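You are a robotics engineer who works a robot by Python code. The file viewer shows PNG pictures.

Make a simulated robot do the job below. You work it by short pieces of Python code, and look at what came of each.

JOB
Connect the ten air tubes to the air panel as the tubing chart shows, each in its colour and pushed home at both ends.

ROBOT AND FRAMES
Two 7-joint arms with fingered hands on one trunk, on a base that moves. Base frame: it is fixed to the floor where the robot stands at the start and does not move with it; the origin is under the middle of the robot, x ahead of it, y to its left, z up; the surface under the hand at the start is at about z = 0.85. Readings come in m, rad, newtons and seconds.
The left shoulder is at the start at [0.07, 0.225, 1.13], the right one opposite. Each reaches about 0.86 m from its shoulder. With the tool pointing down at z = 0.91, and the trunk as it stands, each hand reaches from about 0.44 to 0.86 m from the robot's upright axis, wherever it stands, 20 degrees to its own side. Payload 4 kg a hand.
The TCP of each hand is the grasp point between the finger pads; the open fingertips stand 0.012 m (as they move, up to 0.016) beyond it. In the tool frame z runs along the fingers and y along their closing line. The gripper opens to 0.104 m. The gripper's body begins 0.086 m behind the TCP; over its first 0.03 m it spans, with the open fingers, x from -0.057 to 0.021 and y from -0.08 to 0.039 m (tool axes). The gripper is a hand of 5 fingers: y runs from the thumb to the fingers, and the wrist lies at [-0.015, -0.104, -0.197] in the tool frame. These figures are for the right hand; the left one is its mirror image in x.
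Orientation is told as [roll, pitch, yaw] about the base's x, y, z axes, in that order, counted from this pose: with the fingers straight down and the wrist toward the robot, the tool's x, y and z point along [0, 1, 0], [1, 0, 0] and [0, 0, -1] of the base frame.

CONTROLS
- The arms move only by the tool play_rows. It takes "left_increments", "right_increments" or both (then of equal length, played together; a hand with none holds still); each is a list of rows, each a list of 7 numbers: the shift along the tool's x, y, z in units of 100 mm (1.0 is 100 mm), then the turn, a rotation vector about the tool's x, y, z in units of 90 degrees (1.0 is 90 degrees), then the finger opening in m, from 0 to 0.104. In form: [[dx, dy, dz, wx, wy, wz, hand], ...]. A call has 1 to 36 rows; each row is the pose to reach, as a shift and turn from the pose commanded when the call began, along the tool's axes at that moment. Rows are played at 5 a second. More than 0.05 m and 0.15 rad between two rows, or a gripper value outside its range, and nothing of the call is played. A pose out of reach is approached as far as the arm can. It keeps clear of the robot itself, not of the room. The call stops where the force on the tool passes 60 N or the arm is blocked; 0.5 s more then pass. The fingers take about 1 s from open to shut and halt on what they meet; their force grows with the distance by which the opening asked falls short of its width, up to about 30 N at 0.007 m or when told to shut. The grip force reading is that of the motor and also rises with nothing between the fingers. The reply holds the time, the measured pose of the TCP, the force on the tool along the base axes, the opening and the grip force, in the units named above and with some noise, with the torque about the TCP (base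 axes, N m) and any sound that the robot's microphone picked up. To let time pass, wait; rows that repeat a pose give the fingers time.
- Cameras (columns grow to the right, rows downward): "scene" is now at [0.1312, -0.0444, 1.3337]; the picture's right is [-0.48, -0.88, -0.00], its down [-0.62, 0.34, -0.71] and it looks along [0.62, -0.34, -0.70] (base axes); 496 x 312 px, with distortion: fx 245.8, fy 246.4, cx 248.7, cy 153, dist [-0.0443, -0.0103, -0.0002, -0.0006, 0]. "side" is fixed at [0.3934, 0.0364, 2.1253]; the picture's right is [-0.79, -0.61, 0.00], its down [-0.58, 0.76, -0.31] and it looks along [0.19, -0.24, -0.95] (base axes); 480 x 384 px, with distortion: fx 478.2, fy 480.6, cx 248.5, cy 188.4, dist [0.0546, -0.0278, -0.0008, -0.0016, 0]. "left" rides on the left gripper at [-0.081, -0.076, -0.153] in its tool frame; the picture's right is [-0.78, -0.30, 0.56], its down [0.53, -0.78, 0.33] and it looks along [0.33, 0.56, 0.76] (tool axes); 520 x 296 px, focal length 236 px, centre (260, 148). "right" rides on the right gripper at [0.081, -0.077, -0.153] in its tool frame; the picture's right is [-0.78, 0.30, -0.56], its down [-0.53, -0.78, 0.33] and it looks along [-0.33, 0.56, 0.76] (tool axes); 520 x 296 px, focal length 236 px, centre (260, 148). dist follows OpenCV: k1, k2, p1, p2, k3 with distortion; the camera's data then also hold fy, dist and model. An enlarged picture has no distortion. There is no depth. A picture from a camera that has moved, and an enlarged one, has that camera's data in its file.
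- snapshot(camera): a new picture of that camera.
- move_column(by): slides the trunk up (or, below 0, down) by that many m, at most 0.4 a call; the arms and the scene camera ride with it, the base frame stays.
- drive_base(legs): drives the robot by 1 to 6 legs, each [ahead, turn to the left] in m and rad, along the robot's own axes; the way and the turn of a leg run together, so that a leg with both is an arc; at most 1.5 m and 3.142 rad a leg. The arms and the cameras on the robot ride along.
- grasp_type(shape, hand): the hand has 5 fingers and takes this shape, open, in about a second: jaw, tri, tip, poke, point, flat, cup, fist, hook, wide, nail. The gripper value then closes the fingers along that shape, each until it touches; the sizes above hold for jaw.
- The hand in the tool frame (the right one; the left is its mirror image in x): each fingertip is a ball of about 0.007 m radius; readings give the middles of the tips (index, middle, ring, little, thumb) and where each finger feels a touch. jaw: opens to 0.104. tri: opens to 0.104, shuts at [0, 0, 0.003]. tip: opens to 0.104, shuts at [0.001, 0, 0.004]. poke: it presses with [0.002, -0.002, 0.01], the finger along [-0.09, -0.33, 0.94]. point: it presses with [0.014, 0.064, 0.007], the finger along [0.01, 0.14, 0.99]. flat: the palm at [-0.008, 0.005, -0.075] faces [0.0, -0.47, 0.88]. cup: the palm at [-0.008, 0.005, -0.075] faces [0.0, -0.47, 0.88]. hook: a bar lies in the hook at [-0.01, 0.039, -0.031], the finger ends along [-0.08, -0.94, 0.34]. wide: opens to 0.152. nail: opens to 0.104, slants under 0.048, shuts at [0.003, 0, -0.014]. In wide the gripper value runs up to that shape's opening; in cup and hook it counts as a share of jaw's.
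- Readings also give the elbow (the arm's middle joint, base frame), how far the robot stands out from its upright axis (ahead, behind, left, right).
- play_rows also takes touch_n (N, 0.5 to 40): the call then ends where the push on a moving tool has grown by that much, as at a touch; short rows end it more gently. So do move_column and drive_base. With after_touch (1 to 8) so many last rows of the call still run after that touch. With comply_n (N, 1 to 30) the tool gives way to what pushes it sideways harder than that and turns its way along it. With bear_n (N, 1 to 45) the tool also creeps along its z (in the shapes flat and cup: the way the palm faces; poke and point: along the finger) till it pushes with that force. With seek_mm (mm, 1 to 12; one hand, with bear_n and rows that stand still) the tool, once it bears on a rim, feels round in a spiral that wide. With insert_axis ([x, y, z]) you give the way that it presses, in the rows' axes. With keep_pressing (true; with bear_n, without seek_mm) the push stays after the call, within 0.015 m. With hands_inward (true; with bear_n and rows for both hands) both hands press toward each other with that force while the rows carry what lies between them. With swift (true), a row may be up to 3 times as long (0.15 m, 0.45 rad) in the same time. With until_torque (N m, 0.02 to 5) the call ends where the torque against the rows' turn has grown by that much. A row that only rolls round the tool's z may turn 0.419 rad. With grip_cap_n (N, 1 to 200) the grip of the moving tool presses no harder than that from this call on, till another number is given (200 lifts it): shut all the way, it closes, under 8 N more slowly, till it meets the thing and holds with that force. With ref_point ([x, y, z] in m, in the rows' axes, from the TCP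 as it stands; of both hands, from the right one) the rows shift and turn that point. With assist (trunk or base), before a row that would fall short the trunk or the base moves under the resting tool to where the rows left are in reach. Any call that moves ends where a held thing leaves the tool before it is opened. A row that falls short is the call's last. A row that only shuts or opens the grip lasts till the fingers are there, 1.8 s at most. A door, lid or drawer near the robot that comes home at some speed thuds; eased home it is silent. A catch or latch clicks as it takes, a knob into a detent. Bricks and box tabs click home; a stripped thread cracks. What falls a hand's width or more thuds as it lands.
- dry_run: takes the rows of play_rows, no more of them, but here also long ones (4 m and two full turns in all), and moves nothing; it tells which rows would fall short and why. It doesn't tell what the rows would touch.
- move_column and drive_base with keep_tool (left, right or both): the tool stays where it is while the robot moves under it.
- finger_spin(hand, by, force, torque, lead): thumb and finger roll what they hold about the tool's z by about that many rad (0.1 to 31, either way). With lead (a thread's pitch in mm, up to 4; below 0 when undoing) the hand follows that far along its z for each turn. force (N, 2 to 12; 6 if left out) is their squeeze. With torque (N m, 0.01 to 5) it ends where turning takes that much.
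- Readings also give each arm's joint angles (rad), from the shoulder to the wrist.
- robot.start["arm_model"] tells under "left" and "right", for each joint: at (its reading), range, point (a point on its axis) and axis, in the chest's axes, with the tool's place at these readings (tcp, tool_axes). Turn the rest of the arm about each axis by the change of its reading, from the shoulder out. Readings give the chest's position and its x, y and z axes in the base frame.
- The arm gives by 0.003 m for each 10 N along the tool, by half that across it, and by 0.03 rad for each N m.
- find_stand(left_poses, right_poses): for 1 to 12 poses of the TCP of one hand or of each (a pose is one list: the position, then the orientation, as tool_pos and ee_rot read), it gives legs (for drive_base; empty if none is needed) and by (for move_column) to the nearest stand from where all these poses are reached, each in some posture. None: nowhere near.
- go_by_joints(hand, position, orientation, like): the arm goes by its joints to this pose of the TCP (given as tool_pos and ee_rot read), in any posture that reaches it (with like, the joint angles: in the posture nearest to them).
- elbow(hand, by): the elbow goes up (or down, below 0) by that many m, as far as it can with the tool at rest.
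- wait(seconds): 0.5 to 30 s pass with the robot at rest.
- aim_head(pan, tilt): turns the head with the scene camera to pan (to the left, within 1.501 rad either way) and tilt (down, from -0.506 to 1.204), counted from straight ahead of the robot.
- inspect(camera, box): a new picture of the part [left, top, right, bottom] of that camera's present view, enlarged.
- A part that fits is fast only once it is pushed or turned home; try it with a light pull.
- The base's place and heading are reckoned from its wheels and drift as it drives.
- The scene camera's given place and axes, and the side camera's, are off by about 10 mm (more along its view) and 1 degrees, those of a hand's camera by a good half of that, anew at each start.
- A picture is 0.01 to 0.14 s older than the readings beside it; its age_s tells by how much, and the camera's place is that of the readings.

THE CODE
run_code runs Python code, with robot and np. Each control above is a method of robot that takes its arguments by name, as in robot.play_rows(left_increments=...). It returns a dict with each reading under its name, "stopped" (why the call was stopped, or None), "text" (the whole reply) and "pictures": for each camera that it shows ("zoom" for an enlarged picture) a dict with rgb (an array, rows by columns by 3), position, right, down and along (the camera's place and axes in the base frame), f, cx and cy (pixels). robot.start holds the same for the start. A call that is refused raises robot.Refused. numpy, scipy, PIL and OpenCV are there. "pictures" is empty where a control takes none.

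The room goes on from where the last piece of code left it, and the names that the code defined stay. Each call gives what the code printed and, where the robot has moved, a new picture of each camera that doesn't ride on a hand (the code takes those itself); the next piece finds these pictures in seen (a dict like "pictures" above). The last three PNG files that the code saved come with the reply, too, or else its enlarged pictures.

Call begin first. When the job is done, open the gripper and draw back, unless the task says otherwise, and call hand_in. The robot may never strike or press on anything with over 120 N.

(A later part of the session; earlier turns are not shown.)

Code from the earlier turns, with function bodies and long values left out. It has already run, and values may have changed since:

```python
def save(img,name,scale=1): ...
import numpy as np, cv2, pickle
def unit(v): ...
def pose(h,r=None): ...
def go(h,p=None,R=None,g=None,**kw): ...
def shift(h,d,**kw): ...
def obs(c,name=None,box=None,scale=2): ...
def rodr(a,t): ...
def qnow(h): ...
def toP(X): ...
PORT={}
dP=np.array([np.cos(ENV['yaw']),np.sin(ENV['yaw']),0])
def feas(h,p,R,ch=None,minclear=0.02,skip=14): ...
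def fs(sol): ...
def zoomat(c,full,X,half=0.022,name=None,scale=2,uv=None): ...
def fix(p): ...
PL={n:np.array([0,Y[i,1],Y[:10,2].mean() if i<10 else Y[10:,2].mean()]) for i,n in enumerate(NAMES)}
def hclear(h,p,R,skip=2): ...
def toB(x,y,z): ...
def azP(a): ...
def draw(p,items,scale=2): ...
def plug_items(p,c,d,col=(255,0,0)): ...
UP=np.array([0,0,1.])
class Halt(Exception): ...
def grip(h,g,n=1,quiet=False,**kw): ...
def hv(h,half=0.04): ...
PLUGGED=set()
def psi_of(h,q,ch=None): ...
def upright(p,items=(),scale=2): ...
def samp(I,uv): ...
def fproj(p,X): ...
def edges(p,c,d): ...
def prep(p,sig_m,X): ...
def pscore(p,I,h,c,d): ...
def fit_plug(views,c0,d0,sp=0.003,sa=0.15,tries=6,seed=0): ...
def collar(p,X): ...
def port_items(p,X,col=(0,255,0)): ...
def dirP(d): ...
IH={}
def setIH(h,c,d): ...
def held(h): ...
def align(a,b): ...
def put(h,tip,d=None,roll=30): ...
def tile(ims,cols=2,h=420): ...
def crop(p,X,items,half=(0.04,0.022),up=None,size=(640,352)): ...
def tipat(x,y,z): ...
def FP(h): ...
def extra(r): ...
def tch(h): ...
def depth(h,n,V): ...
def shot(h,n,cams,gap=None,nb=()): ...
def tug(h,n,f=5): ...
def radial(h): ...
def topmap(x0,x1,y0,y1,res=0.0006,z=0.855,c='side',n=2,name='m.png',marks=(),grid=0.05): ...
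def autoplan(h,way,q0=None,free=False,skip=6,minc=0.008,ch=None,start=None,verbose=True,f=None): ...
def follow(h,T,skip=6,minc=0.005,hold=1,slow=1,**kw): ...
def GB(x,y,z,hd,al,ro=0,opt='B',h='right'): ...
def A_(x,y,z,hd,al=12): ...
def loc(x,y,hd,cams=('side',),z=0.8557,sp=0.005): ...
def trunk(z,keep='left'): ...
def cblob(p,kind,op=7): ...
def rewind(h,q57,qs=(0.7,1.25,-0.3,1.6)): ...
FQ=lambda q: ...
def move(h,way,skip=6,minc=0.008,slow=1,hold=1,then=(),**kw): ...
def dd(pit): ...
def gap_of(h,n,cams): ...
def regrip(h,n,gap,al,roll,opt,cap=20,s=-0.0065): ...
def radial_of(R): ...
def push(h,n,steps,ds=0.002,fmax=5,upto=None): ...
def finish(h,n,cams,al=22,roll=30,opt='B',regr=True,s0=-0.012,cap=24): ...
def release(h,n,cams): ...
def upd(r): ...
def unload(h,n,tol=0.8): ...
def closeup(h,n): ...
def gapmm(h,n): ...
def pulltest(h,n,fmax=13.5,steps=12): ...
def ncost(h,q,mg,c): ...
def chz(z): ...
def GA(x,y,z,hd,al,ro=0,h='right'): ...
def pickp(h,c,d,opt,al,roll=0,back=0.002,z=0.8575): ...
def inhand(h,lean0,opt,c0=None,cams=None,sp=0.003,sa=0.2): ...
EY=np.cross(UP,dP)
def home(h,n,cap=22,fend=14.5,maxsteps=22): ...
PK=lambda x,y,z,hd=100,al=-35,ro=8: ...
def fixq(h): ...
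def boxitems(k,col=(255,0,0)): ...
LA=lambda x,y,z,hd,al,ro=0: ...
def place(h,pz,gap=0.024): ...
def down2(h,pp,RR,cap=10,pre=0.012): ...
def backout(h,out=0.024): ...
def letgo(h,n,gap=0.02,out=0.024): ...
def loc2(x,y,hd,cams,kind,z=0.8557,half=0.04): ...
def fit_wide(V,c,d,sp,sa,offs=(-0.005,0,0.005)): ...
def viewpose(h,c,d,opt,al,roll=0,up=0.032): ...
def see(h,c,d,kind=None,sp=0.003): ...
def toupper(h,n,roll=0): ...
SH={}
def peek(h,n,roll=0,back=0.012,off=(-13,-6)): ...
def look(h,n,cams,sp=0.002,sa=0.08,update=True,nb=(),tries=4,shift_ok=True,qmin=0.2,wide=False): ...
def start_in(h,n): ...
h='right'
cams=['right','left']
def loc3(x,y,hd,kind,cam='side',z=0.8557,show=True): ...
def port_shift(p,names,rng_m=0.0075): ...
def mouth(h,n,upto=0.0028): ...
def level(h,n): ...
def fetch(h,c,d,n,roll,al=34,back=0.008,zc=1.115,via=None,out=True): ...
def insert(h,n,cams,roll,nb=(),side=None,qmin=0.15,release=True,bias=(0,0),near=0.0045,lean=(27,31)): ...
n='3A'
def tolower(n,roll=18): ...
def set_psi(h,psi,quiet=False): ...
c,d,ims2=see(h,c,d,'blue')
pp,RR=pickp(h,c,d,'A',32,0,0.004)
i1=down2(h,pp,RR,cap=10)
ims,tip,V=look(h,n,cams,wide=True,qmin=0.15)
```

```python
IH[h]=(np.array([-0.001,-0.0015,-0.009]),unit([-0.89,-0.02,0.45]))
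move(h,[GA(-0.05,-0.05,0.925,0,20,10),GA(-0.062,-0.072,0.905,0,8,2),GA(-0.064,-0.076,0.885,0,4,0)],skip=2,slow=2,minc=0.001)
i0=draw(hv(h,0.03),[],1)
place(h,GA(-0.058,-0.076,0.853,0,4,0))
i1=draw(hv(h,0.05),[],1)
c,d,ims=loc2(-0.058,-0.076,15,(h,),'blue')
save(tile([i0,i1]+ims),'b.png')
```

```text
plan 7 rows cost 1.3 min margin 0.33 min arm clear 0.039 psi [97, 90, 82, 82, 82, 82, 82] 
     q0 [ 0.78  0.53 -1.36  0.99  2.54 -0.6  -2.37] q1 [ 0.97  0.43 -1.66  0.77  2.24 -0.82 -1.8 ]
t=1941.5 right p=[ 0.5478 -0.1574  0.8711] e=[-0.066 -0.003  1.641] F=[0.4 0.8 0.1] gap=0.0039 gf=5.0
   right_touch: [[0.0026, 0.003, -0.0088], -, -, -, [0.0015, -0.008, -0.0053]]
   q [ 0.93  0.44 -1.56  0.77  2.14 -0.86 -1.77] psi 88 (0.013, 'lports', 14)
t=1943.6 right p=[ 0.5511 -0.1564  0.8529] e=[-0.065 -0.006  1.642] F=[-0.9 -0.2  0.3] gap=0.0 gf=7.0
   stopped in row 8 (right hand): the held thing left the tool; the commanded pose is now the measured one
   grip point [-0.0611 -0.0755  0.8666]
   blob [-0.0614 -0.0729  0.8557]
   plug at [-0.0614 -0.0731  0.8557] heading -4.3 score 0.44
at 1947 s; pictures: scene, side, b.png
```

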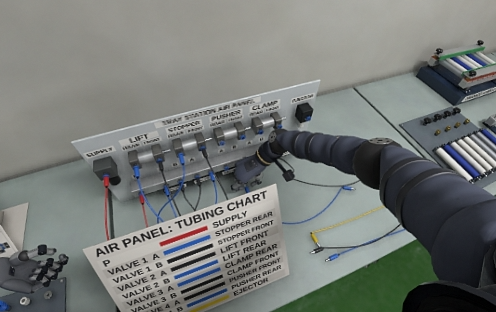

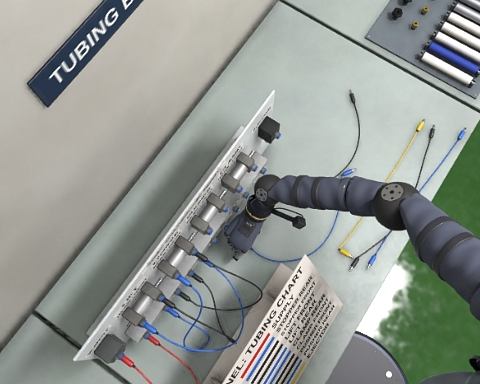

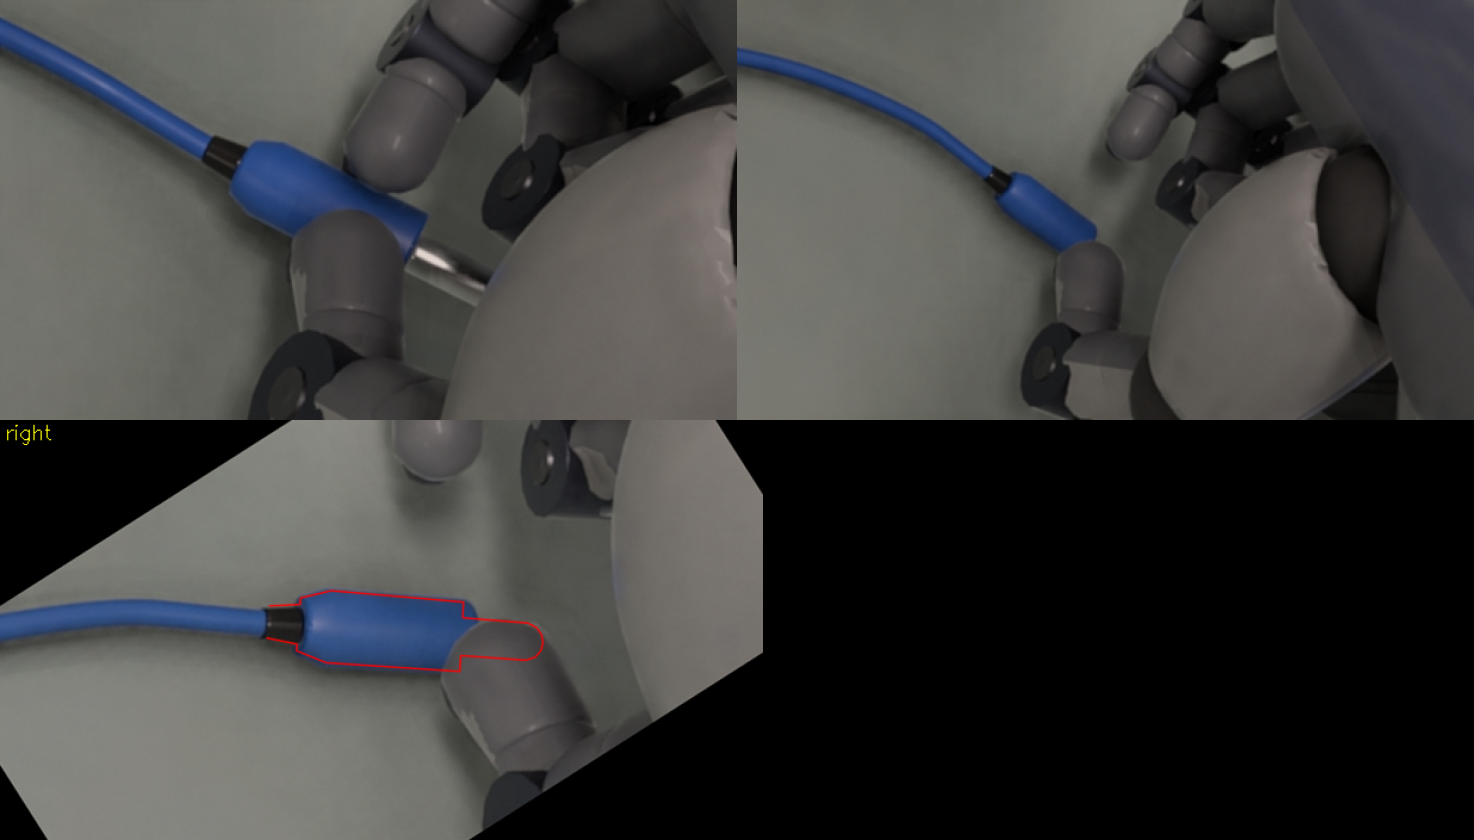

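```python
def fit_wide(V,c,d,sp,sa,offs=(-0.005,0,0.005),pits=(0,11,22)):
    best=None; L=[prep(p,0.0002,c) for p in V]; side=unit(np.cross(UP,d)); up=np.cross(d,side)
    for o,a in [(o,0) for o in offs]+[(0,a) for a in pits if a]:
        d0=d*np.cos(np.radians(a))+up*np.sin(np.radians(a))
        c1,d1,sc=fit_plug(V,c+d*o,d0,sp,sa,3); raw=np.mean([pscore(p,I,hh,c1,d1) for p,(I,hh) in zip(V,L)])
        if best is None or raw>best[0]: best=(raw,c1,d1,sc)
    return best[1],best[2],best[3]
LAST={}
def look(h,n,cams,sp=0.002,sa=0.08,update=True,nb=(),tries=4,shift_ok=True,qmin=0.2,wide=False):
    c,d=held(h); X=(c+PORT[n])/2 if np.linalg.norm(c-PORT[n])<0.06 else c; V=[]; txt=''
    for k in cams:
        v=fix(zoomat(k,fix(obs(k)),X,0.03))
        if shift_ok:
            w,s,q=port_shift(v,[n,*nb] if k!=h else [n]); txt+=f'  {k} shift {s.round(1)} q {q:.2f}'
            if k in SH:
                px=v['f']/((PORT[n]-v['position'])@v['along']); v=dict(v); v['cx']+=SH[k][0]*px/1000; v['cy']+=SH[k][1]*px/1000
            elif q>qmin: v=w
        V.append(v)
    c0,d0=c,d
    c,d,sc=fit_wide(V,c,d,sp,sa) if wide else fit_plug(V,c,d,sp,sa,tries)
    if not wide and sc[0]<0.52: c,d,sc=fit_wide(V,c0,d0,0.002,0.08,offs=(0,))
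    tip=toP(c+d*0.029)[0]-PL[n]; LAST['score']=float(sc[0]); LAST['dir']=dirP(d)
    print(' ',txt,'\n   tip-port mm',(tip*1000).round(1),'yaw,pitch',dirP(d),'score',[float(s) for s in sc[:2]])
    if update: setIH(h,c,d)
    return [crop(v,X,plug_items(v,c,d)+port_items(v,PORT[n])) for v in V],tip,V
def align(h,n,cams,roll,nb=(),qmin=0.15,near=0.0045,lean=(27,31),smin=0.48):
    L=np.degrees(np.arcsin(IH[h][1][2])); pit=dd(float(np.clip(np.clip(L,*lean)-L,-9,9)))
    tgt=put(h,PORT[n]-dP*near,pit,roll); hc=hclear(h,*tgt,2)
    if hc[0]<0.002: raise Halt(f'hand too near {hc}')
    go(h,*tgt,step=0.004,rstep=0.05,hold=3,quiet=True); SH.clear()
    for k in range(3):
        ims,tip,V=look(h,n,cams,sp=0.0015,sa=0.06,nb=nb,qmin=qmin)
        if LAST['score']<smin or abs(LAST['dir'][1])>12: save(tile(ims),'a.png'); raise Halt('plug has turned or the fit is poor')
        if np.hypot(tip[1],tip[2])<0.0018 or k==2: break
        c,d=held(h); shift(h,PORT[n]-dP*near-(c+d*0.029),step=0.004,hold=3,quiet=True)
    if np.hypot(tip[1],tip[2])>0.003: save(tile(ims),'a.png'); raise Halt('far off')
    return ims
def enter(h,n,cams,ims=(),side=None,bias=(0,0)):
    side=side or cams[1:2]; ims=list(ims)
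    c,d=held(h); shift(h,PORT[n]-dP*0.002+EY*bias[0]+UP*bias[1]-(c+d*0.029),step=0.004,hold=3,quiet=True)
    if not mouth(h,n):
        i1=shot(h,n,cams); shift(h,-dP*0.004,step=0.003,hold=2,quiet=True); save(tile(ims+i1),'a.png'); raise Halt('met the collar')
    level(h,n); grip(h,0.0,n=4,grip_cap_n=13,quiet=True); s=push(h,n,5,0.002,fmax=5.5,upto=0.0085)
    save(tile(ims+shot(h,n,cams)),'a.png'); return s
def finish(h,n,cams,side=None,release=True):
    side=side or cams[1:2]; s=home(h,n); i1=shot(h,n,side)
    if s and release: letgo(h,n)
    save(tile(i1+shot(h,n,side)),'a.png'); print('   SNAP' if s else '   NO SNAP',sorted(PLUGGED)); return s
vp=viewpose(h,c,d,'A',32); pp,RR=pickp(h,c,d,'A',32,0,0.008); print(hclear(h,pp,RR,2))
move(h,[vp],skip=2,minc=0.001,then=[(pp+UP*0.012,RR),(pp,RR)]+tolower(n))
c,d,ims2=see(h,c,d,'blue'); print(toP(c),dirP(d))
save(tile(ims2),'a.png')
```

```text
(0.003, 'table', 2)
Traceback (most recent call last):
  File "code220", line 50, in <module>
    move(h,[vp],skip=2,minc=0.001,then=[(pp+UP*0.012,RR),(pp,RR)]+tolower(n))
                                                                  ~~~~~~~^^^
  File "code201", line 6, in tolower
    def tolower(n,roll=18): return [put(h,PORT[n]-dP*0.022+UP*0.02-EY*0.03,dP,roll),put(h,PORT[n]-dP*0.011,dP,roll)]
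                                    ~~~^^^^^^^^^^^^^^^^^^^^^^^^^^^^^^^^^^^^^^^^^^^^
TypeError: align() missing 2 required positional arguments: 'cams' and 'roll'
at 1947 s; pictures: none, as the robot has not moved
```

```python
import glob,re
aim=align
for f in sorted(glob.glob('/workdir/runs/start0/lib*.py')):
    t=open(f).read()
    for nm in ['align','enter','finish','LAST','aim']:
        for m in re.finditer(r'^(def %s\(|%s=).*'%(nm,nm),t,flags=re.M): print(f,t[m.start():m.start()+700]); print('---')
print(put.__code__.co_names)
users=[k for k,v in list(globals().items()) if callable(v) and hasattr(v,'__code__') and any(x in v.__code__.co_names for x in ('align','enter','finish','aim'))]; print(users)
```

```text
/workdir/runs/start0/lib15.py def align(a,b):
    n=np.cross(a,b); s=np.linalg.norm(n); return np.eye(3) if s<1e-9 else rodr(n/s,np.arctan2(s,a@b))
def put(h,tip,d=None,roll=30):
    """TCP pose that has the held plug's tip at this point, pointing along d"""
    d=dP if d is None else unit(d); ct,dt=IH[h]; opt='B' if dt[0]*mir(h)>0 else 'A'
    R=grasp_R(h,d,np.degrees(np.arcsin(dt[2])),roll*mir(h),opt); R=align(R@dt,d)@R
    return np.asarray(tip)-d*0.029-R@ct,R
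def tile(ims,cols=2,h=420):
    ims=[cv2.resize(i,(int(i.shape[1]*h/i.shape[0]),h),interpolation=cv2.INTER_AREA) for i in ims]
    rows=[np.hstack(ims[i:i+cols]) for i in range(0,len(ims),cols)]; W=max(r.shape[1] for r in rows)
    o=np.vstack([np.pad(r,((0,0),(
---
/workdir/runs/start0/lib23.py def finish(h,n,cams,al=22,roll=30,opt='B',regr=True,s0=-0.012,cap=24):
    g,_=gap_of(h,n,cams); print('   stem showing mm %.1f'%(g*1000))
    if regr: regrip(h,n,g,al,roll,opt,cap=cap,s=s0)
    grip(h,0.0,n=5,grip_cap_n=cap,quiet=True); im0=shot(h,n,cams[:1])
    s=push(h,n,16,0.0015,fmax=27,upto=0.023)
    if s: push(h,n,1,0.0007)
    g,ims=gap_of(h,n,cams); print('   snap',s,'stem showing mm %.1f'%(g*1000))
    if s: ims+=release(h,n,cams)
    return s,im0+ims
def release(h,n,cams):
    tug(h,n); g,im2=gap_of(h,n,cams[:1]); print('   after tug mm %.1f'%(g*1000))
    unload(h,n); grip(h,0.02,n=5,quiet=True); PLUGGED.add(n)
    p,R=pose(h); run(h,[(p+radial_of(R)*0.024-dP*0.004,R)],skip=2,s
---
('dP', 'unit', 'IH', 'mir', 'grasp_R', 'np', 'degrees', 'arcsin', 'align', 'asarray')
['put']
at 1947 s; pictures: none, as the robot has not moved
```

```python
def align(a,b):
    n=np.cross(a,b); s=np.linalg.norm(n); return np.eye(3) if s<1e-9 else rodr(n/s,np.arctan2(s,a@b))
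print(n,h)
move(h,[vp],skip=2,minc=0.001,then=[(pp+UP*0.012,RR),(pp,RR)]+tolower(n))
c,d,ims2=see(h,c,d,'blue'); print(toP(c),dirP(d))
save(tile(ims2),'a.png')
```

```text
3A right
   plan 14 rows cost 2.0 min margin 0.30 min arm clear 0.037 psi [89, 90, 90, 90, 90, 97, 97, 97, 97, 97, 97, 97, 97, 97] 
     q0 [ 0.92  0.41 -1.53  0.73  2.12 -0.88 -1.78] q1 [ 0.76  0.58 -1.34  1.07  2.47 -0.59 -2.28]
t=1948.2 right p=[ 0.5455 -0.1707  0.879 ] e=[-0.562  0.002  1.56 ] F=[ 0.5  0.4 -0.6] gap=0.0252 gf=0.2
   q [ 0.76  0.71 -1.52  1.27  1.94 -0.22 -1.83] psi 87 (0.035, 'table', 2)
   blob [-0.058  -0.073   0.8557]
   plug at [-0.061  -0.0732  0.8557] heading -3.1 score 0.43
[[-0.0611 -0.0747  0.8557]] [-3.1  0. ]
at 1948 s; pictures: scene, side, a.png
```

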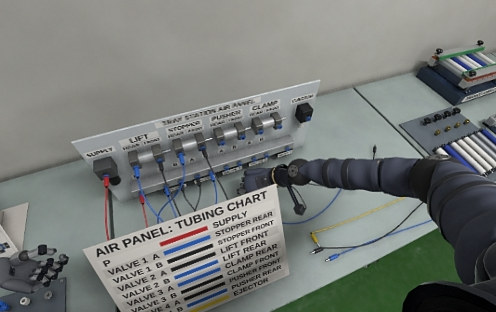

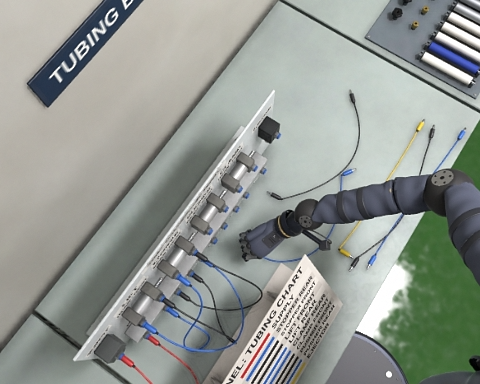

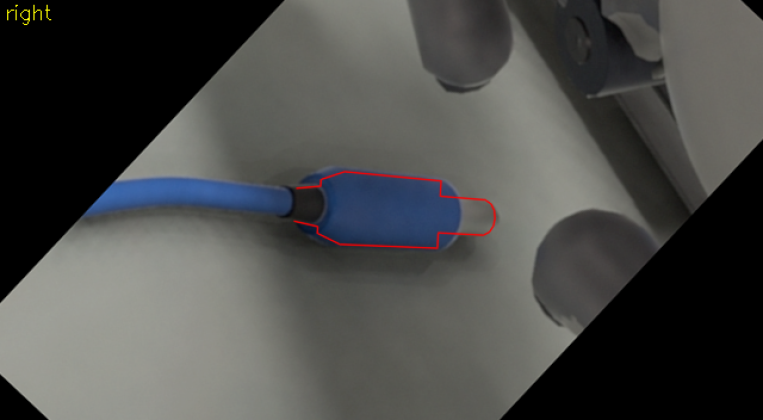

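```python
pp,RR=pickp(h,c,d,'A',32,0,0.008)
IH[h]=(np.array([-0.001,-0.0015,-0.009]),unit([-0.89,-0.02,0.45]))
i1=down2(h,pp,RR,cap=10)
move(h,[GA(-0.062,-0.065,0.92,0,30,10)]+tolower(n),skip=2,slow=1.5,minc=0.002,then=[put(h,PORT[n]+dP*0.016,dP,18)])
ims,tip,V=look(h,n,cams,wide=True,qmin=0.15)
robot.wait(seconds=1)
ims2,tip,V=look(h,n,cams,qmin=0.15)
save(tile(i1+ims+ims2),'a.png')
```

```text
t=1952.8 right p=[ 0.5492 -0.1556  0.8484] e=[-0.554  0.002  1.587] F=[-0.6  0.1  2. ] gap=0.0241 gf=0.1
   right_touch: [[0.0063, 0.0146, -0.0065], -, -, -, [0.0082, -0.0154, -0.008]]
   stopped in row 11 (right hand): the force on the tool changed by as much as was asked; the commanded pose now lies on the row's line, as far along as the tool got
   off the wanted place mm (panel) [0.1 0.4 0.9]
t=1957.9 right p=[ 0.5493 -0.157   0.858 ] e=[-0.557 -0.002  1.585] F=[-0.1  0.9  0.4] gap=0.0057 gf=4.4
   right_touch: [[0.0034, 0.0034, -0.0115], -, -, -, [0.004, -0.0079, -0.0128]]
   plan 8 rows cost 1.0 min margin 0.30 min arm clear 0.064 psi [94, 97, 97, 97, 97, 97, 97, 97] 
     q0 [ 0.68  0.62 -1.4   1.16  1.96 -0.29 -1.96] q1 [ 0.81  0.5  -1.36  0.91  2.53 -0.66 -2.32]
t=1959.6 right p=[ 0.5674 -0.1026  0.9241] e=[-0.477 -0.316  1.662] F=[-0.1 -0.5 -0.8] gap=0.0057 gf=3.8
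   right_touch: [[0.0014, 0.0032, -0.0115], -, -, -, [0.0033, -0.0076, -0.0131]]
   q [ 0.65  0.55 -1.13  1.08  2.21 -0.66 -2.15] psi 108 (0.022, 'plug2B', 2)
    right shift [ 0.1 -0.7] q 0.30  left shift [-2.3 -3.4] q 0.47 
   tip-port mm [-9.7 -0.6 -1.4] yaw,pitch [-0.9 -3.2] score [0.627, 0.626]
   in hand [-0.0021 -0.0037 -0.0084] [-0.8674 -0.0545  0.4946] lean 29.6
    right shift [-0.1 -1.1] q 0.30  left shift [-1.8 -4.2] q 0.48 
   tip-port mm [-10.2  -2.4  -1.2] yaw,pitch [-2.  -3.1] score [0.68, 0.68]
   in hand [-0.0018 -0.0049 -0.0091] [-0.8702 -0.0708  0.4877] lean 29.2
at 1961 s; pictures: scene, side, a.png
```

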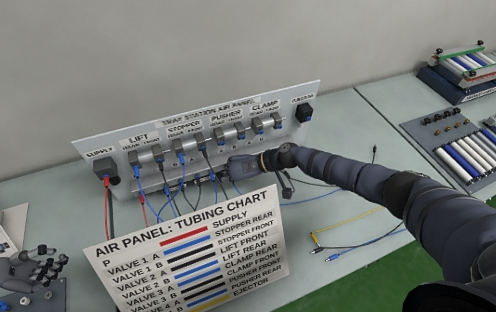

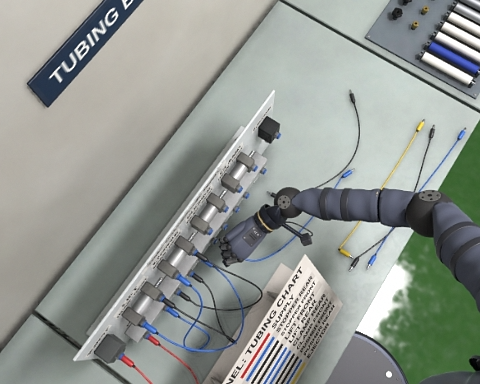

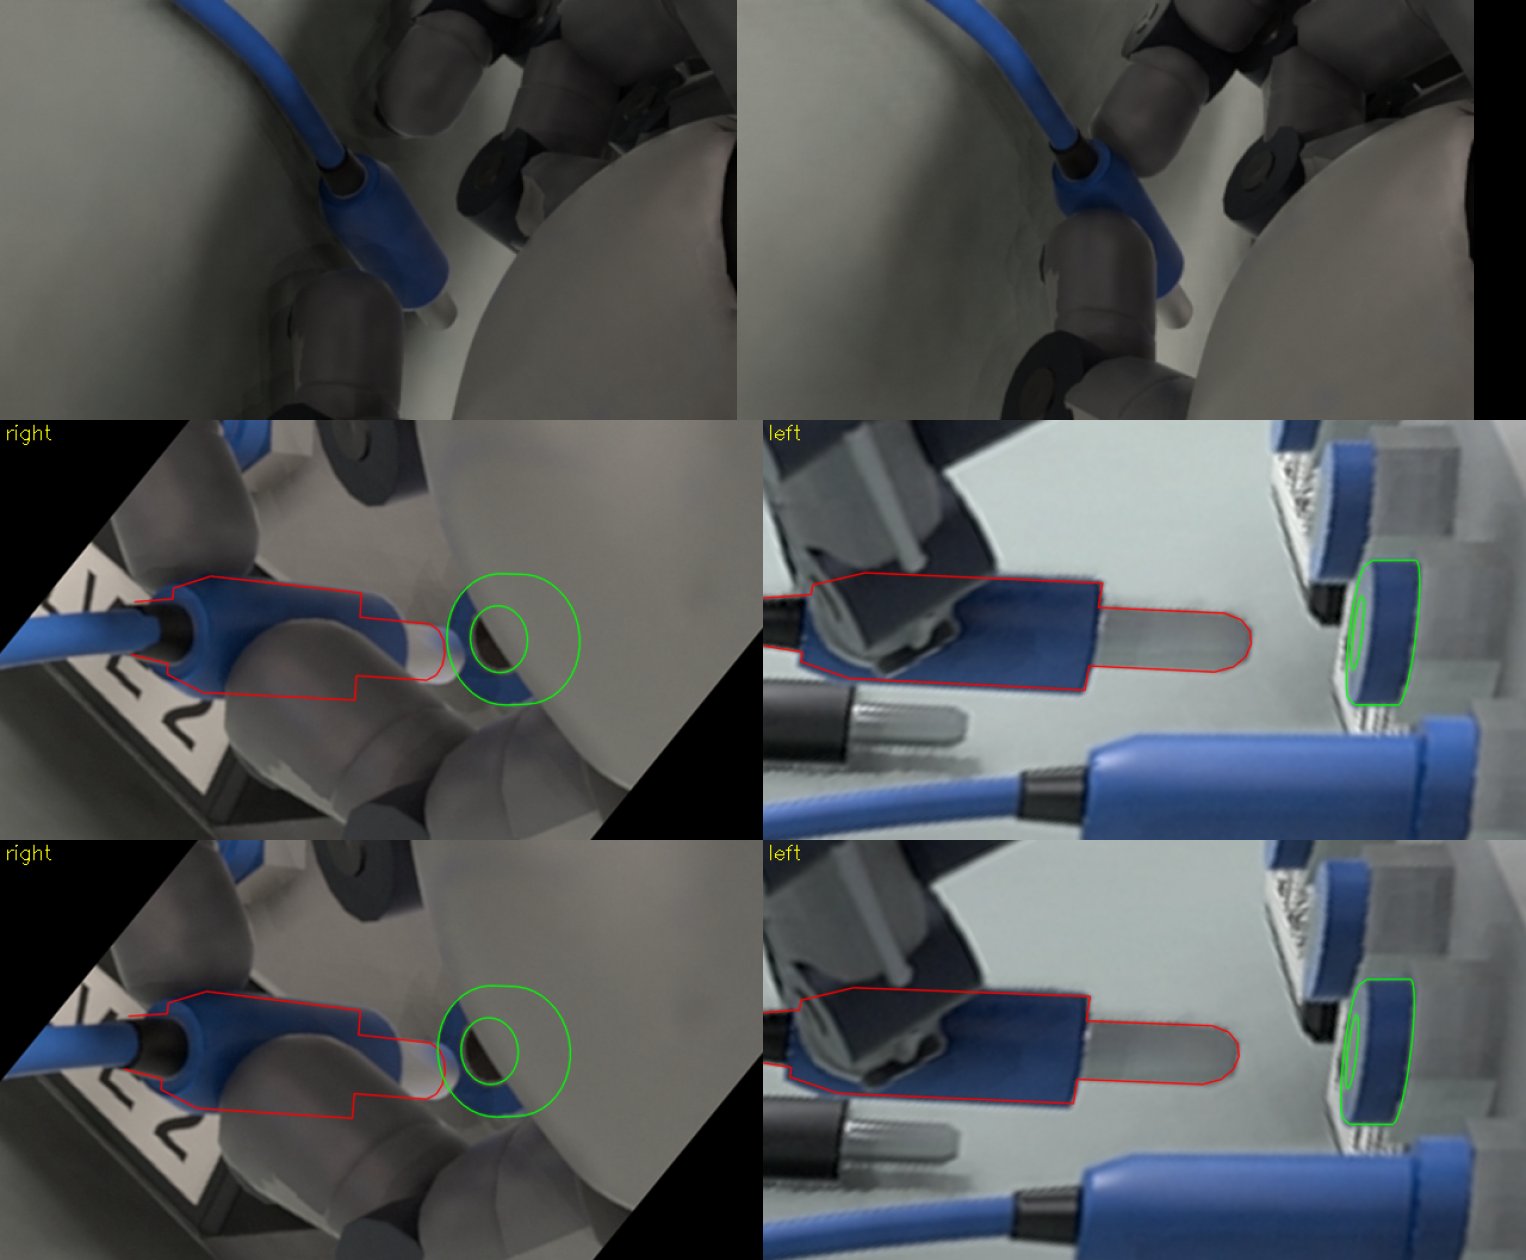

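```python
ims=aim(h,n,cams,18)
s=enter(h,n,cams,ims)
```

```text
right shift [-0.1 -2.6] q 0.28  left shift [-1.8 -4.1] q 0.47 
   tip-port mm [-5.  -0.  -0.6] yaw,pitch [-0.9  0.1] score [0.661, 0.66]
   in hand [-0.002  -0.0027 -0.0081] [-0.8718 -0.0802  0.4833] lean 28.9
   mouth 1.1:-0.1 | 2.4:0.0 | 3.6:0.4
   level by mm [-0.  -0.5 -0. ]
   push (mm:N) 5.2:1.8 | 5.7:2.8 | 9.5:3.3  F [-3.3 -0.8 -0.5] gf 13.3 gap 0.0047
at 1970 s; pictures: scene, side, a.png
```

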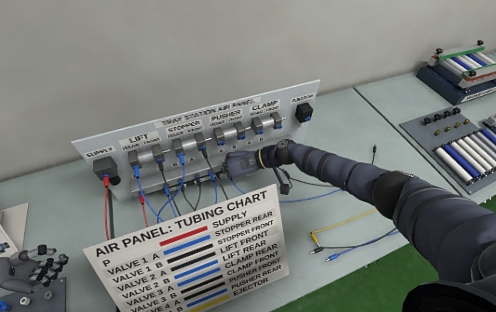

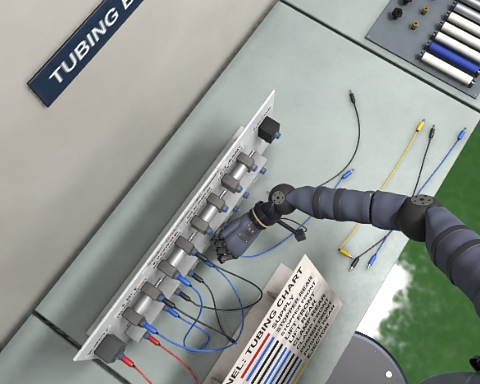

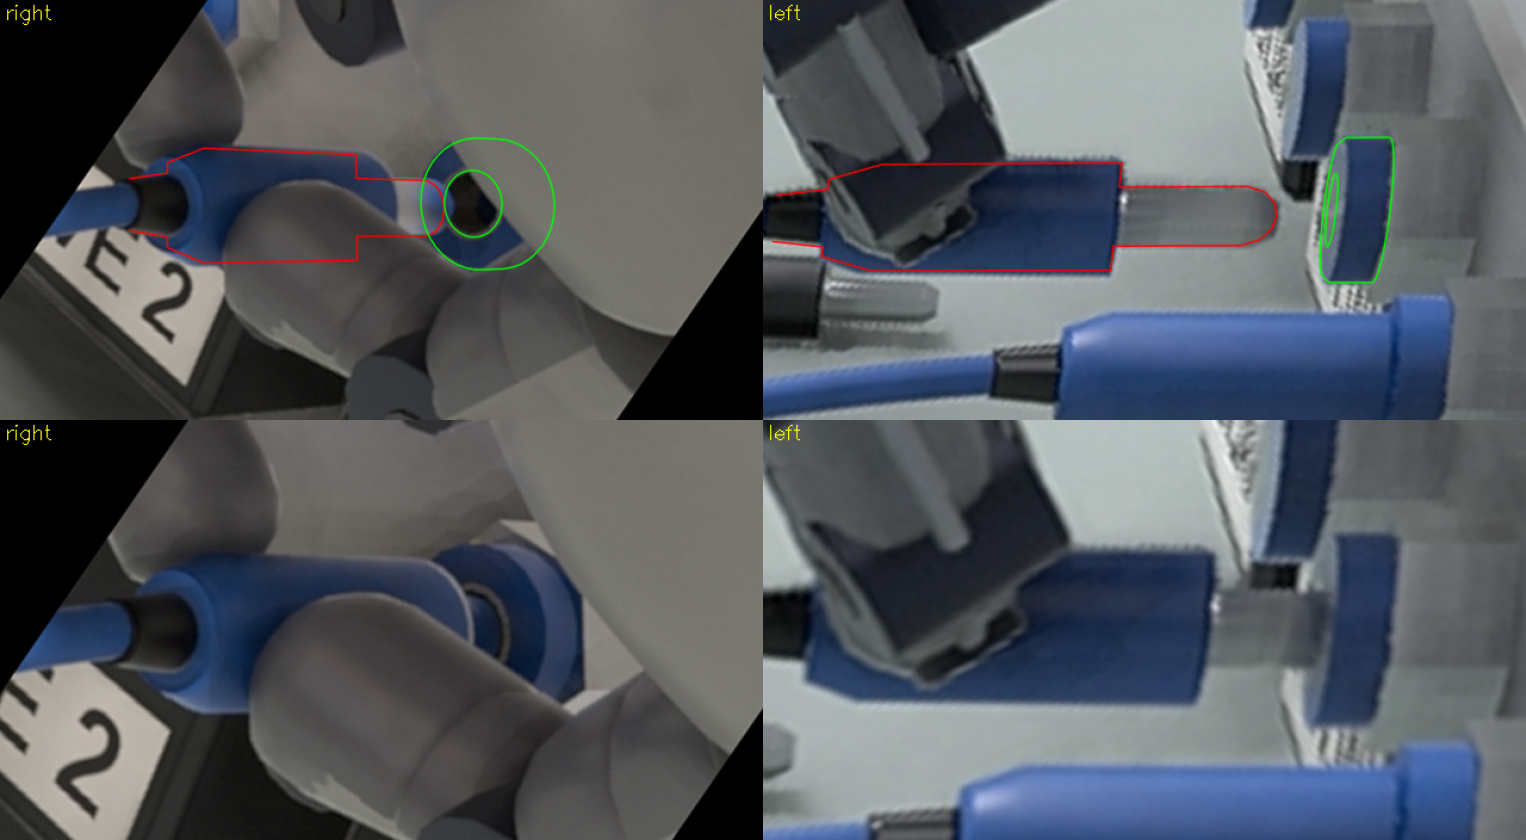

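```python
s=finish(h,n,cams)
```

```text
** 1978.9 heard: snap
   home (mm:N) 8.9:3.2 | 9.4:6.1 | 11.2:7.3 | 11.7:9.7 | 11.3:11.1 | 14.6:10.0 | 14.8:13.7 | 17.2:12.2 | 19.9:10.7* | 20.2:12.7* | 21.4:15.6*  F [-15.6  -0.7   1.2] gf 21.9 gap 0.0048
   unloaded [-1.   0.1 -0.1]
t=1988.0 right p=[ 0.5834 -0.1096  0.9481] e=[-0.533 -0.311  1.706] F=[0.1 0.5 0.4] gap=0.0209 gf=0.0
   q [ 0.684  0.564 -1.101  1.082  2.218 -0.696 -2.189] psi 109 (0.012, 'uports', 15)
   SNAP ['1A', '1B', '2A', '2B', '3A', 'LF', 'LR', 'P', 'SF', 'SR', 'SUP']
at 1988 s; pictures: scene, side, a.png
```

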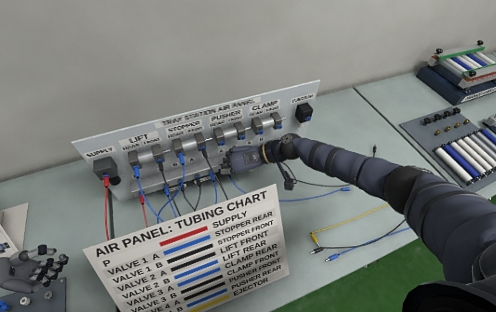

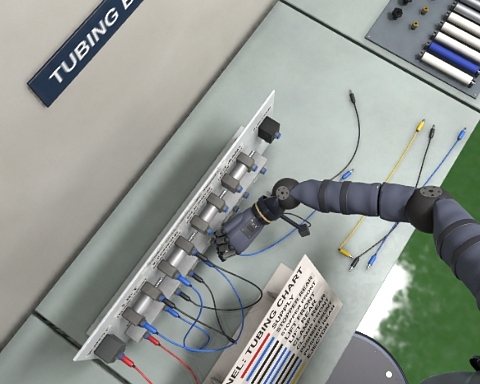

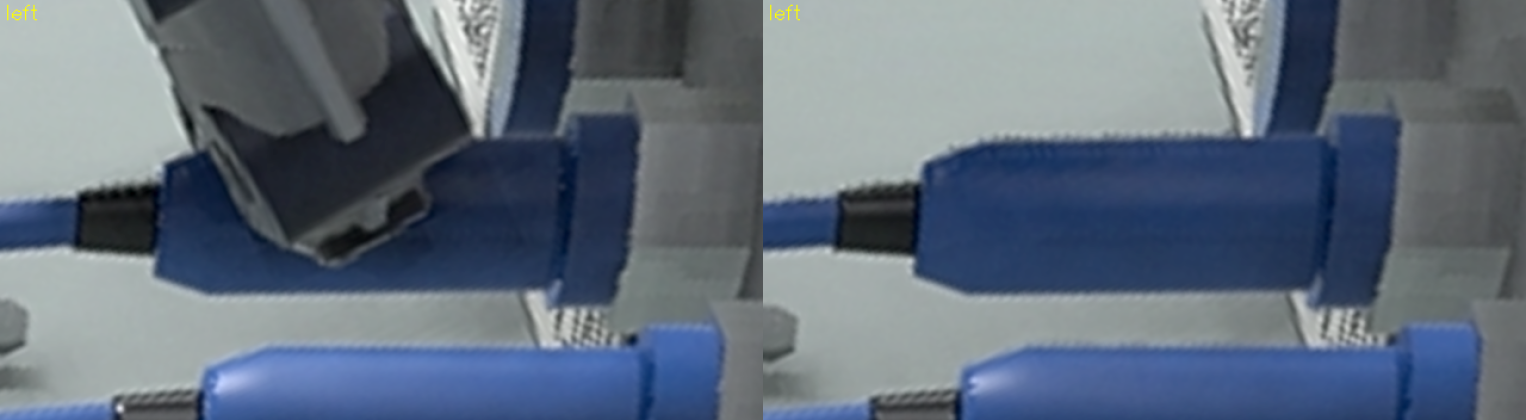

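```python
move(h,[GA(-0.06,-0.05,0.975,0,28,14),GA(-0.075,-0.14,0.99,0,28,5),GA(-0.07,-0.30,0.99,0,28,0)],skip=2,minc=0.001)
topmap(-0.43,0.05,-0.75,0.1,name='a.png')
c,d,ims=loc3(-0.05,-0.237,5,'black'); save(tile(ims),'b.png')
```

```text
plan 13 rows cost 1.1 min margin 0.37 min arm clear 0.082 psi [105, 97, 90, 82, 82, 82, 82, 82, 82, 82, 82, 82, 82] 
     q0 [ 0.72  0.58 -1.18  1.09  2.29 -0.67 -2.22] q1 [ 0.84  1.01 -1.3   1.1   2.32 -0.84 -2.29]
t=1993.3 right p=[ 0.562  -0.3806  0.9789] e=[-0.489  0.001  1.638] F=[-0.2 -1.4  0.8] gap=0.0209 gf=0.0
   q [ 0.96  1.02 -1.51  1.1   2.47 -0.79 -2.35] psi 75 (0.039, 'uports', 14)
   sleeve at [-0.0488 -0.2364  0.8557] heading 5.9 size [ 9.3 21.4]
Traceback (most recent call last):
  File "code226", line 3, in <module>
    c,d,ims=loc3(-0.05,-0.237,5,'black'); save(tile(ims),'b.png')
            ~~~~^^^^^^^^^^^^^^^^^^^^^^^^
  File "code188", line 15, in loc3
    if not(9.5<sz[0]<13 and 24<sz[1]<31): save(tile(ims+[im]),'a.png'); raise Halt('odd sleeve size')
                                                                        ^^^^^^^^^^^^^^^^^^^^^^^^^^^^^
Halt: odd sleeve size
at 1993 s; pictures: scene, side, a.png
```

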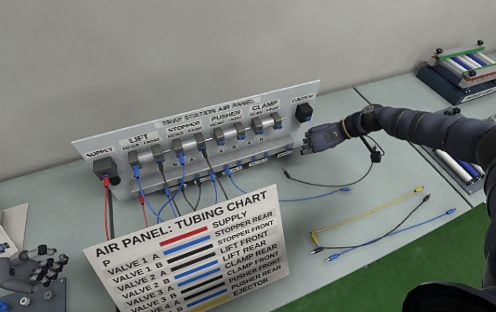

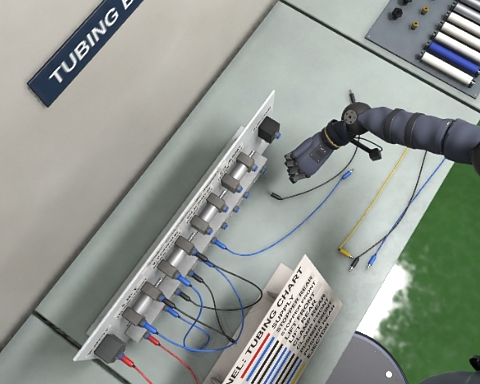

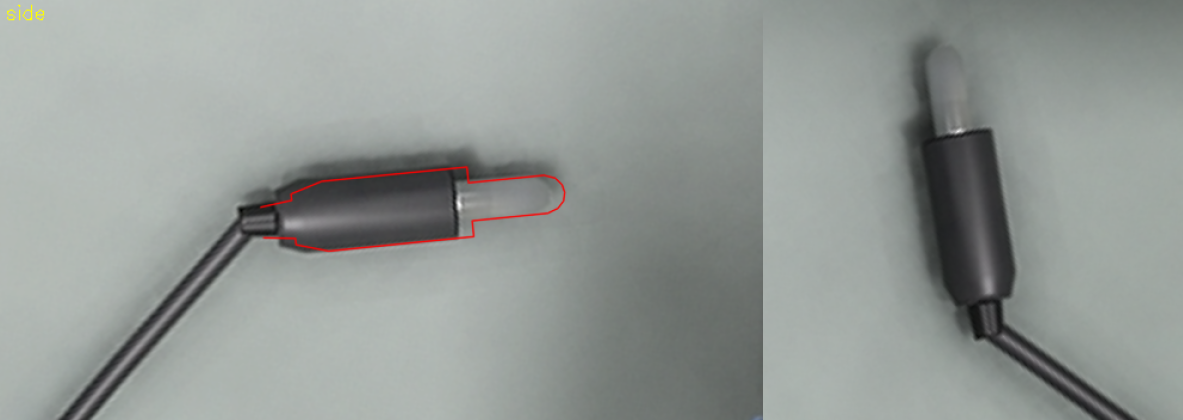

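```python
n='3B'
c=toB(-0.0512,-0.2366,0.8557); d=azP(5.9)
pp,RR=pickp(h,c,d,'A',32,0,0.008); print(hclear(h,pp,RR,2))
for hd in (35,45,52):
    W=[GA(-0.06,-0.232,0.872,(hd+6)/2,32,0),GA(-0.06,-0.215,0.872,hd,32,0)]
    print(hd,[hclear(h,*w,2) for w in W]); T=autoplan(h,[(pp+UP*0.03,RR),(pp,RR)]+W+[GA(-0.06,-0.15,0.9,20,30,8)]+tolower(n),skip=2,minc=0.001,f=FQ)
topmap(-0.43,0.05,-0.75,0.1,name='a.png')
```

```text
(0.003, 'table', 2)
35 [(0.017, 'table', 2), (0.017, 'table', 2)]
   no posture at row 9 of 21 [-0.0508 -0.227   0.862 ]
45 [(0.017, 'table', 2), (0.016, 'uports', 21)]
   no posture at row 9 of 25 [-0.0507 -0.2283  0.8584]
52 [(0.017, 'table', 2), (0.002, 'uports', 21)]
   no posture at row 8 of 26 [-0.0503 -0.2303  0.8547]
at 1993 s; pictures: a.png
```

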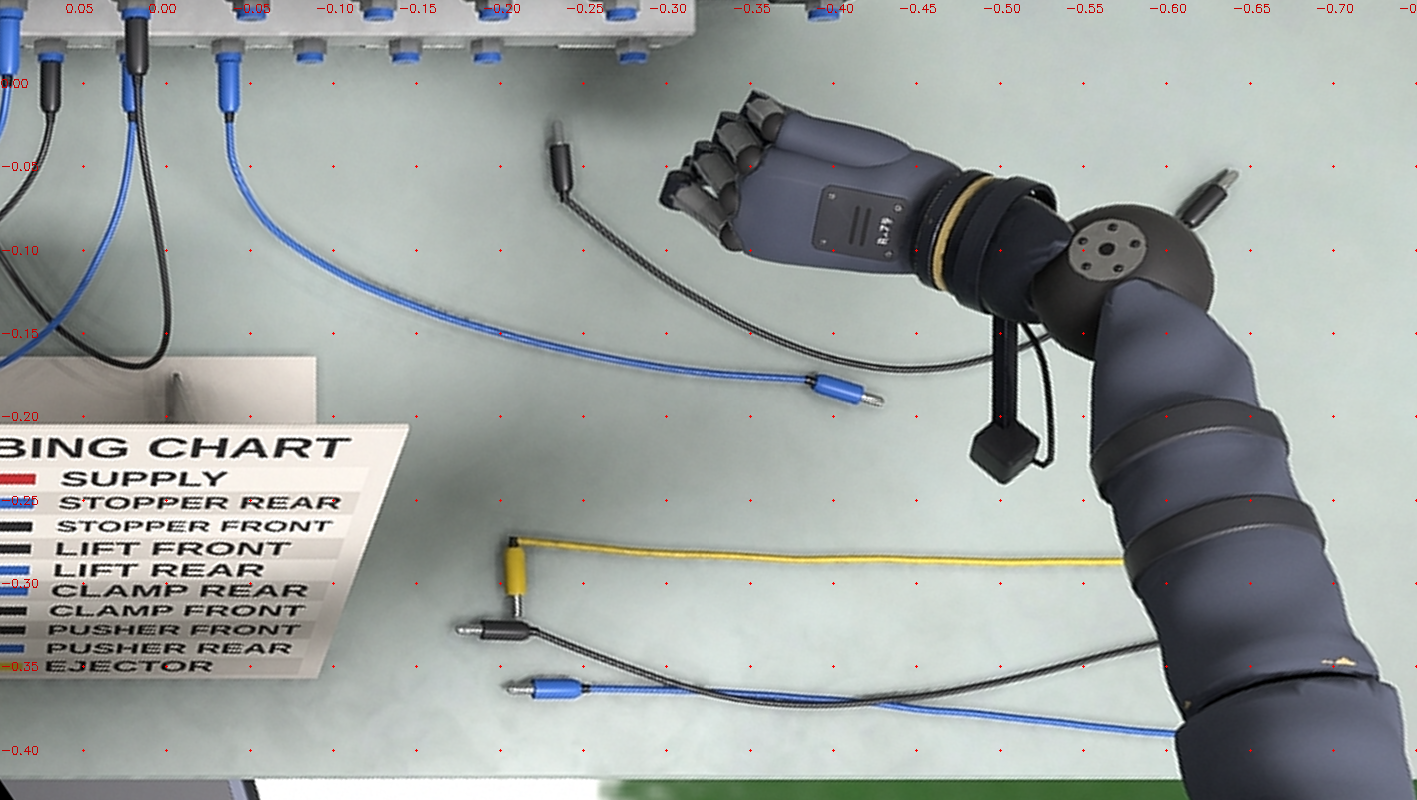

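```python
for z in (1.43,1.36,1.30,1.22):
    for al in (32,20,8):
        print(z,al,' | '.join('%d: '%hd+fs(feas(h,*GA(-0.06,-0.22,0.872,hd,al,0),ch=chz(z))) for hd in (6,25,45)))
```

```text
1.43 32 6: N[-150, 150]#8 P[-150, 150]#13 | 25:                                | 45:                               
1.43 20 6: N[-150, 150]#12P[-105, 150]#13 | 25:                                | 45:                               
1.43 8 6:                                | 25:                                | 45:                               
1.36 32 6: N[-150, 150]#10P[-150, 150]#12 | 25: N[-150, 150]#9 P[-105, 150]#12 | 45:                               
1.36 20 6: N[-150, 150]#11P[ -90, 150]#12 | 25: N[-150, 150]#10P[-120, 150]#14 | 45:                               
1.36 8 6:                                | 25:                                | 45:                               
1.3 32 6: N[-150, 150]#9 P[-150, 150]#11 | 25: N[ -75, 150]#9 P[ -75, 150]#11 | 45:                               
1.3 20 6: N[-150, 150]#8 P[ -75, 150]#11 | 25: N[  60, 150]#7 P[ -75, 150]#11 | 45:                               
1.3 8 6:                                | 25:                                | 45:                               
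1.22 32 6: N[ -60, 150]#8 P[ -60, 150]#9  | 25: N[ -60, 150]#8 P[ -60, 150]#9  | 45:                               
1.22 20 6: N[  60, 150]#7 P[ -60, 150]#9  | 25: N[  60, 150]#7 P[ -60, 150]#10 | 45:                               
1.22 8 6:                                | 25:                                | 45:
at 1993 s; pictures: none, as the robot has not moved
```

```python
for z in (1.36,1.32,1.28):
  for hd,al in ((48,32),(55,36)):
    W=[GA(-0.06,-0.238,0.868,(hd+6)/2,32,0),GA(-0.062,-0.236,0.872,hd,al,0)]
    print(z,hd,[hclear(h,*w,2) for w in W]); T=autoplan(h,[(pp,RR)]+W+[GA(-0.06,-0.15,0.9,20,30,8)]+tolower(n),start=(pp+UP*0.03,RR),free=True,skip=2,minc=0.001,f=FQ,ch=chz(z))
```

```text
1.36 48 [(0.013, 'table', 2), (0.017, 'table', 2)]
   no posture at row 7 of 19 [-0.055  -0.2284  0.861 ]
1.36 55 [(0.013, 'table', 2), (0.017, 'table', 2)]
   no posture at row 6 of 20 [-0.0543 -0.2288  0.8604]
1.32 48 [(0.013, 'table', 2), (0.017, 'table', 2)]
   plan 19 rows cost 2.0 min margin 0.46 min arm clear 0.034 psi [82, 82, 82, 82, 82, 82, 82, 82, 82, 82, 82, 82, 82, 82, 82, 82, 82, 82, 82] 
     q0 [ 0.9   0.98 -1.39  1.23 -0.82  0.74  0.84] q1 [ 1.06  0.85 -1.61  1.4  -0.46  0.55  0.88]
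1.32 55 [(0.013, 'table', 2), (0.017, 'table', 2)]
   no posture at row 8 of 20 [-0.0569 -0.2261  0.8627]
1.28 48 [(0.013, 'table', 2), (0.017, 'table', 2)]
   plan 19 rows cost 1.7 min margin 0.52 min arm clear 0.036 psi [82, 82, 82, 82, 82, 82, 82, 82, 82, 82, 82, 82, 82, 82, 82, 82, 82, 82, 82] 
     q0 [ 0.99  1.05 -1.43  1.33 -0.86  0.75  0.95] q1 [ 1.15  0.9  -1.63  1.49 -0.52  0.54  1.  ]
1.28 55 [(0.013, 'table', 2), (0.017, 'table', 2)]
   plan 20 rows cost 2.7 min margin 0.40 min arm clear 0.032 psi [82, 82, 82, 82, 82, 82, 82, 82, 82, 82] 
     q0 [ 0.99  1.05 -1.43  1.33 -0.86  0.75  0.95] q1 [ 1.15  0.9  -1.63  1.49 -0.52  0.54  1.  ]
at 1993 s; pictures: none, as the robot has not moved
```

```python
print(fs(feas('left',*pose('left'),ch=chz(1.29))))
trunk(1.29,'both'); print(qnow('left').round(2),qnow('right').round(2))
for hd,al in ((48,32),(42,32)):
    W=[GA(-0.06,-0.238,0.868,(hd+6)/2,32,0),GA(-0.062,-0.236,0.872,hd,al,0)]
    T=autoplan(h,[(pp+UP*0.03,RR),(pp,RR)]+W+[GA(-0.06,-0.15,0.9,20,30,8)]+tolower(n),skip=2,minc=0.001,f=FQ)
```

```text
N[ -45, 135]#9 P[   0, 135]#10
   trunk 1.2929 None (0.066, 'stand2', 22) (0.039, 'uports', 14)
[ 0.21  1.44 -0.56  1.66  2.47 -1.22  1.47] [ 1.28  1.22 -1.6   1.41  2.31 -0.87 -2.01]
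   plan 25 rows cost 3.5 min margin 0.12 min arm clear 0.036 psi [80, 82, 82, 82, 82, 82, 90, 90, 90, 90, 90, 90, 90] 
     q0 [ 1.28  1.22 -1.6   1.41  2.31 -0.87 -2.01] q1 [ 0.98  0.88 -1.42  1.46  2.43 -0.6  -2.04]
   plan 22 rows cost 1.6 min margin 0.18 min arm clear 0.049 psi [80, 82, 82, 82, 82, 82, 82, 82, 82, 90, 90] 
     q0 [ 1.28  1.22 -1.6   1.41  2.31 -0.87 -2.01] q1 [ 0.98  0.88 -1.42  1.46  2.43 -0.6  -2.04]
at 1996 s; pictures: scene, side
```

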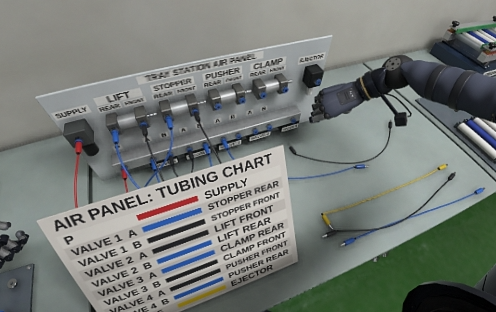

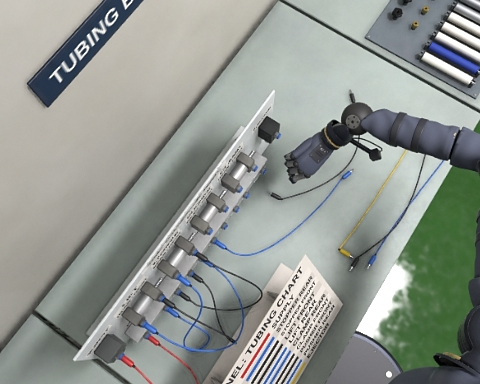

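```python
grip(h,0.024,n=1,quiet=True)
vp=viewpose(h,c,d,'A',32)
W=[GA(-0.06,-0.238,0.868,27,32,0),GA(-0.062,-0.236,0.872,48,32,0)]
move(h,[(vp[0]+UP*0.03,vp[1]),vp],skip=2,minc=0.001,then=[(pp+UP*0.012,RR),(pp,RR)]+W)
c2,d2,ims2=see(h,c,d,None); print(toP(c2),dirP(d2))
save(tile(ims2),'a.png')
```

```text
plan 15 rows cost 2.1 min margin 0.09 min arm clear 0.036 psi [80, 82, 82, 82, 82, 82, 82, 82, 82, 82, 82, 82, 82, 82, 82] 
     q0 [ 1.28  1.22 -1.6   1.41  2.31 -0.87 -2.01] q1 [ 1.09  0.68 -1.52  0.66  2.32 -1.49 -2.91]
t=1997.7 right p=[ 0.5679 -0.3345  0.8778] e=[-0.559 -0.003  1.741] F=[-0.3  0.9 -0.1] gap=0.0244 gf=0.0
   q [ 1.02  1.05 -1.51  1.27  2.4  -0.76 -2.31] psi 79 (0.034, 'table', 2)
   plug at [-0.0517 -0.2324  0.8557] heading 5.9 score 0.49
[[-0.0515 -0.2339  0.8557]] [5.9 0. ]
at 1998 s; pictures: scene, side, a.png
```

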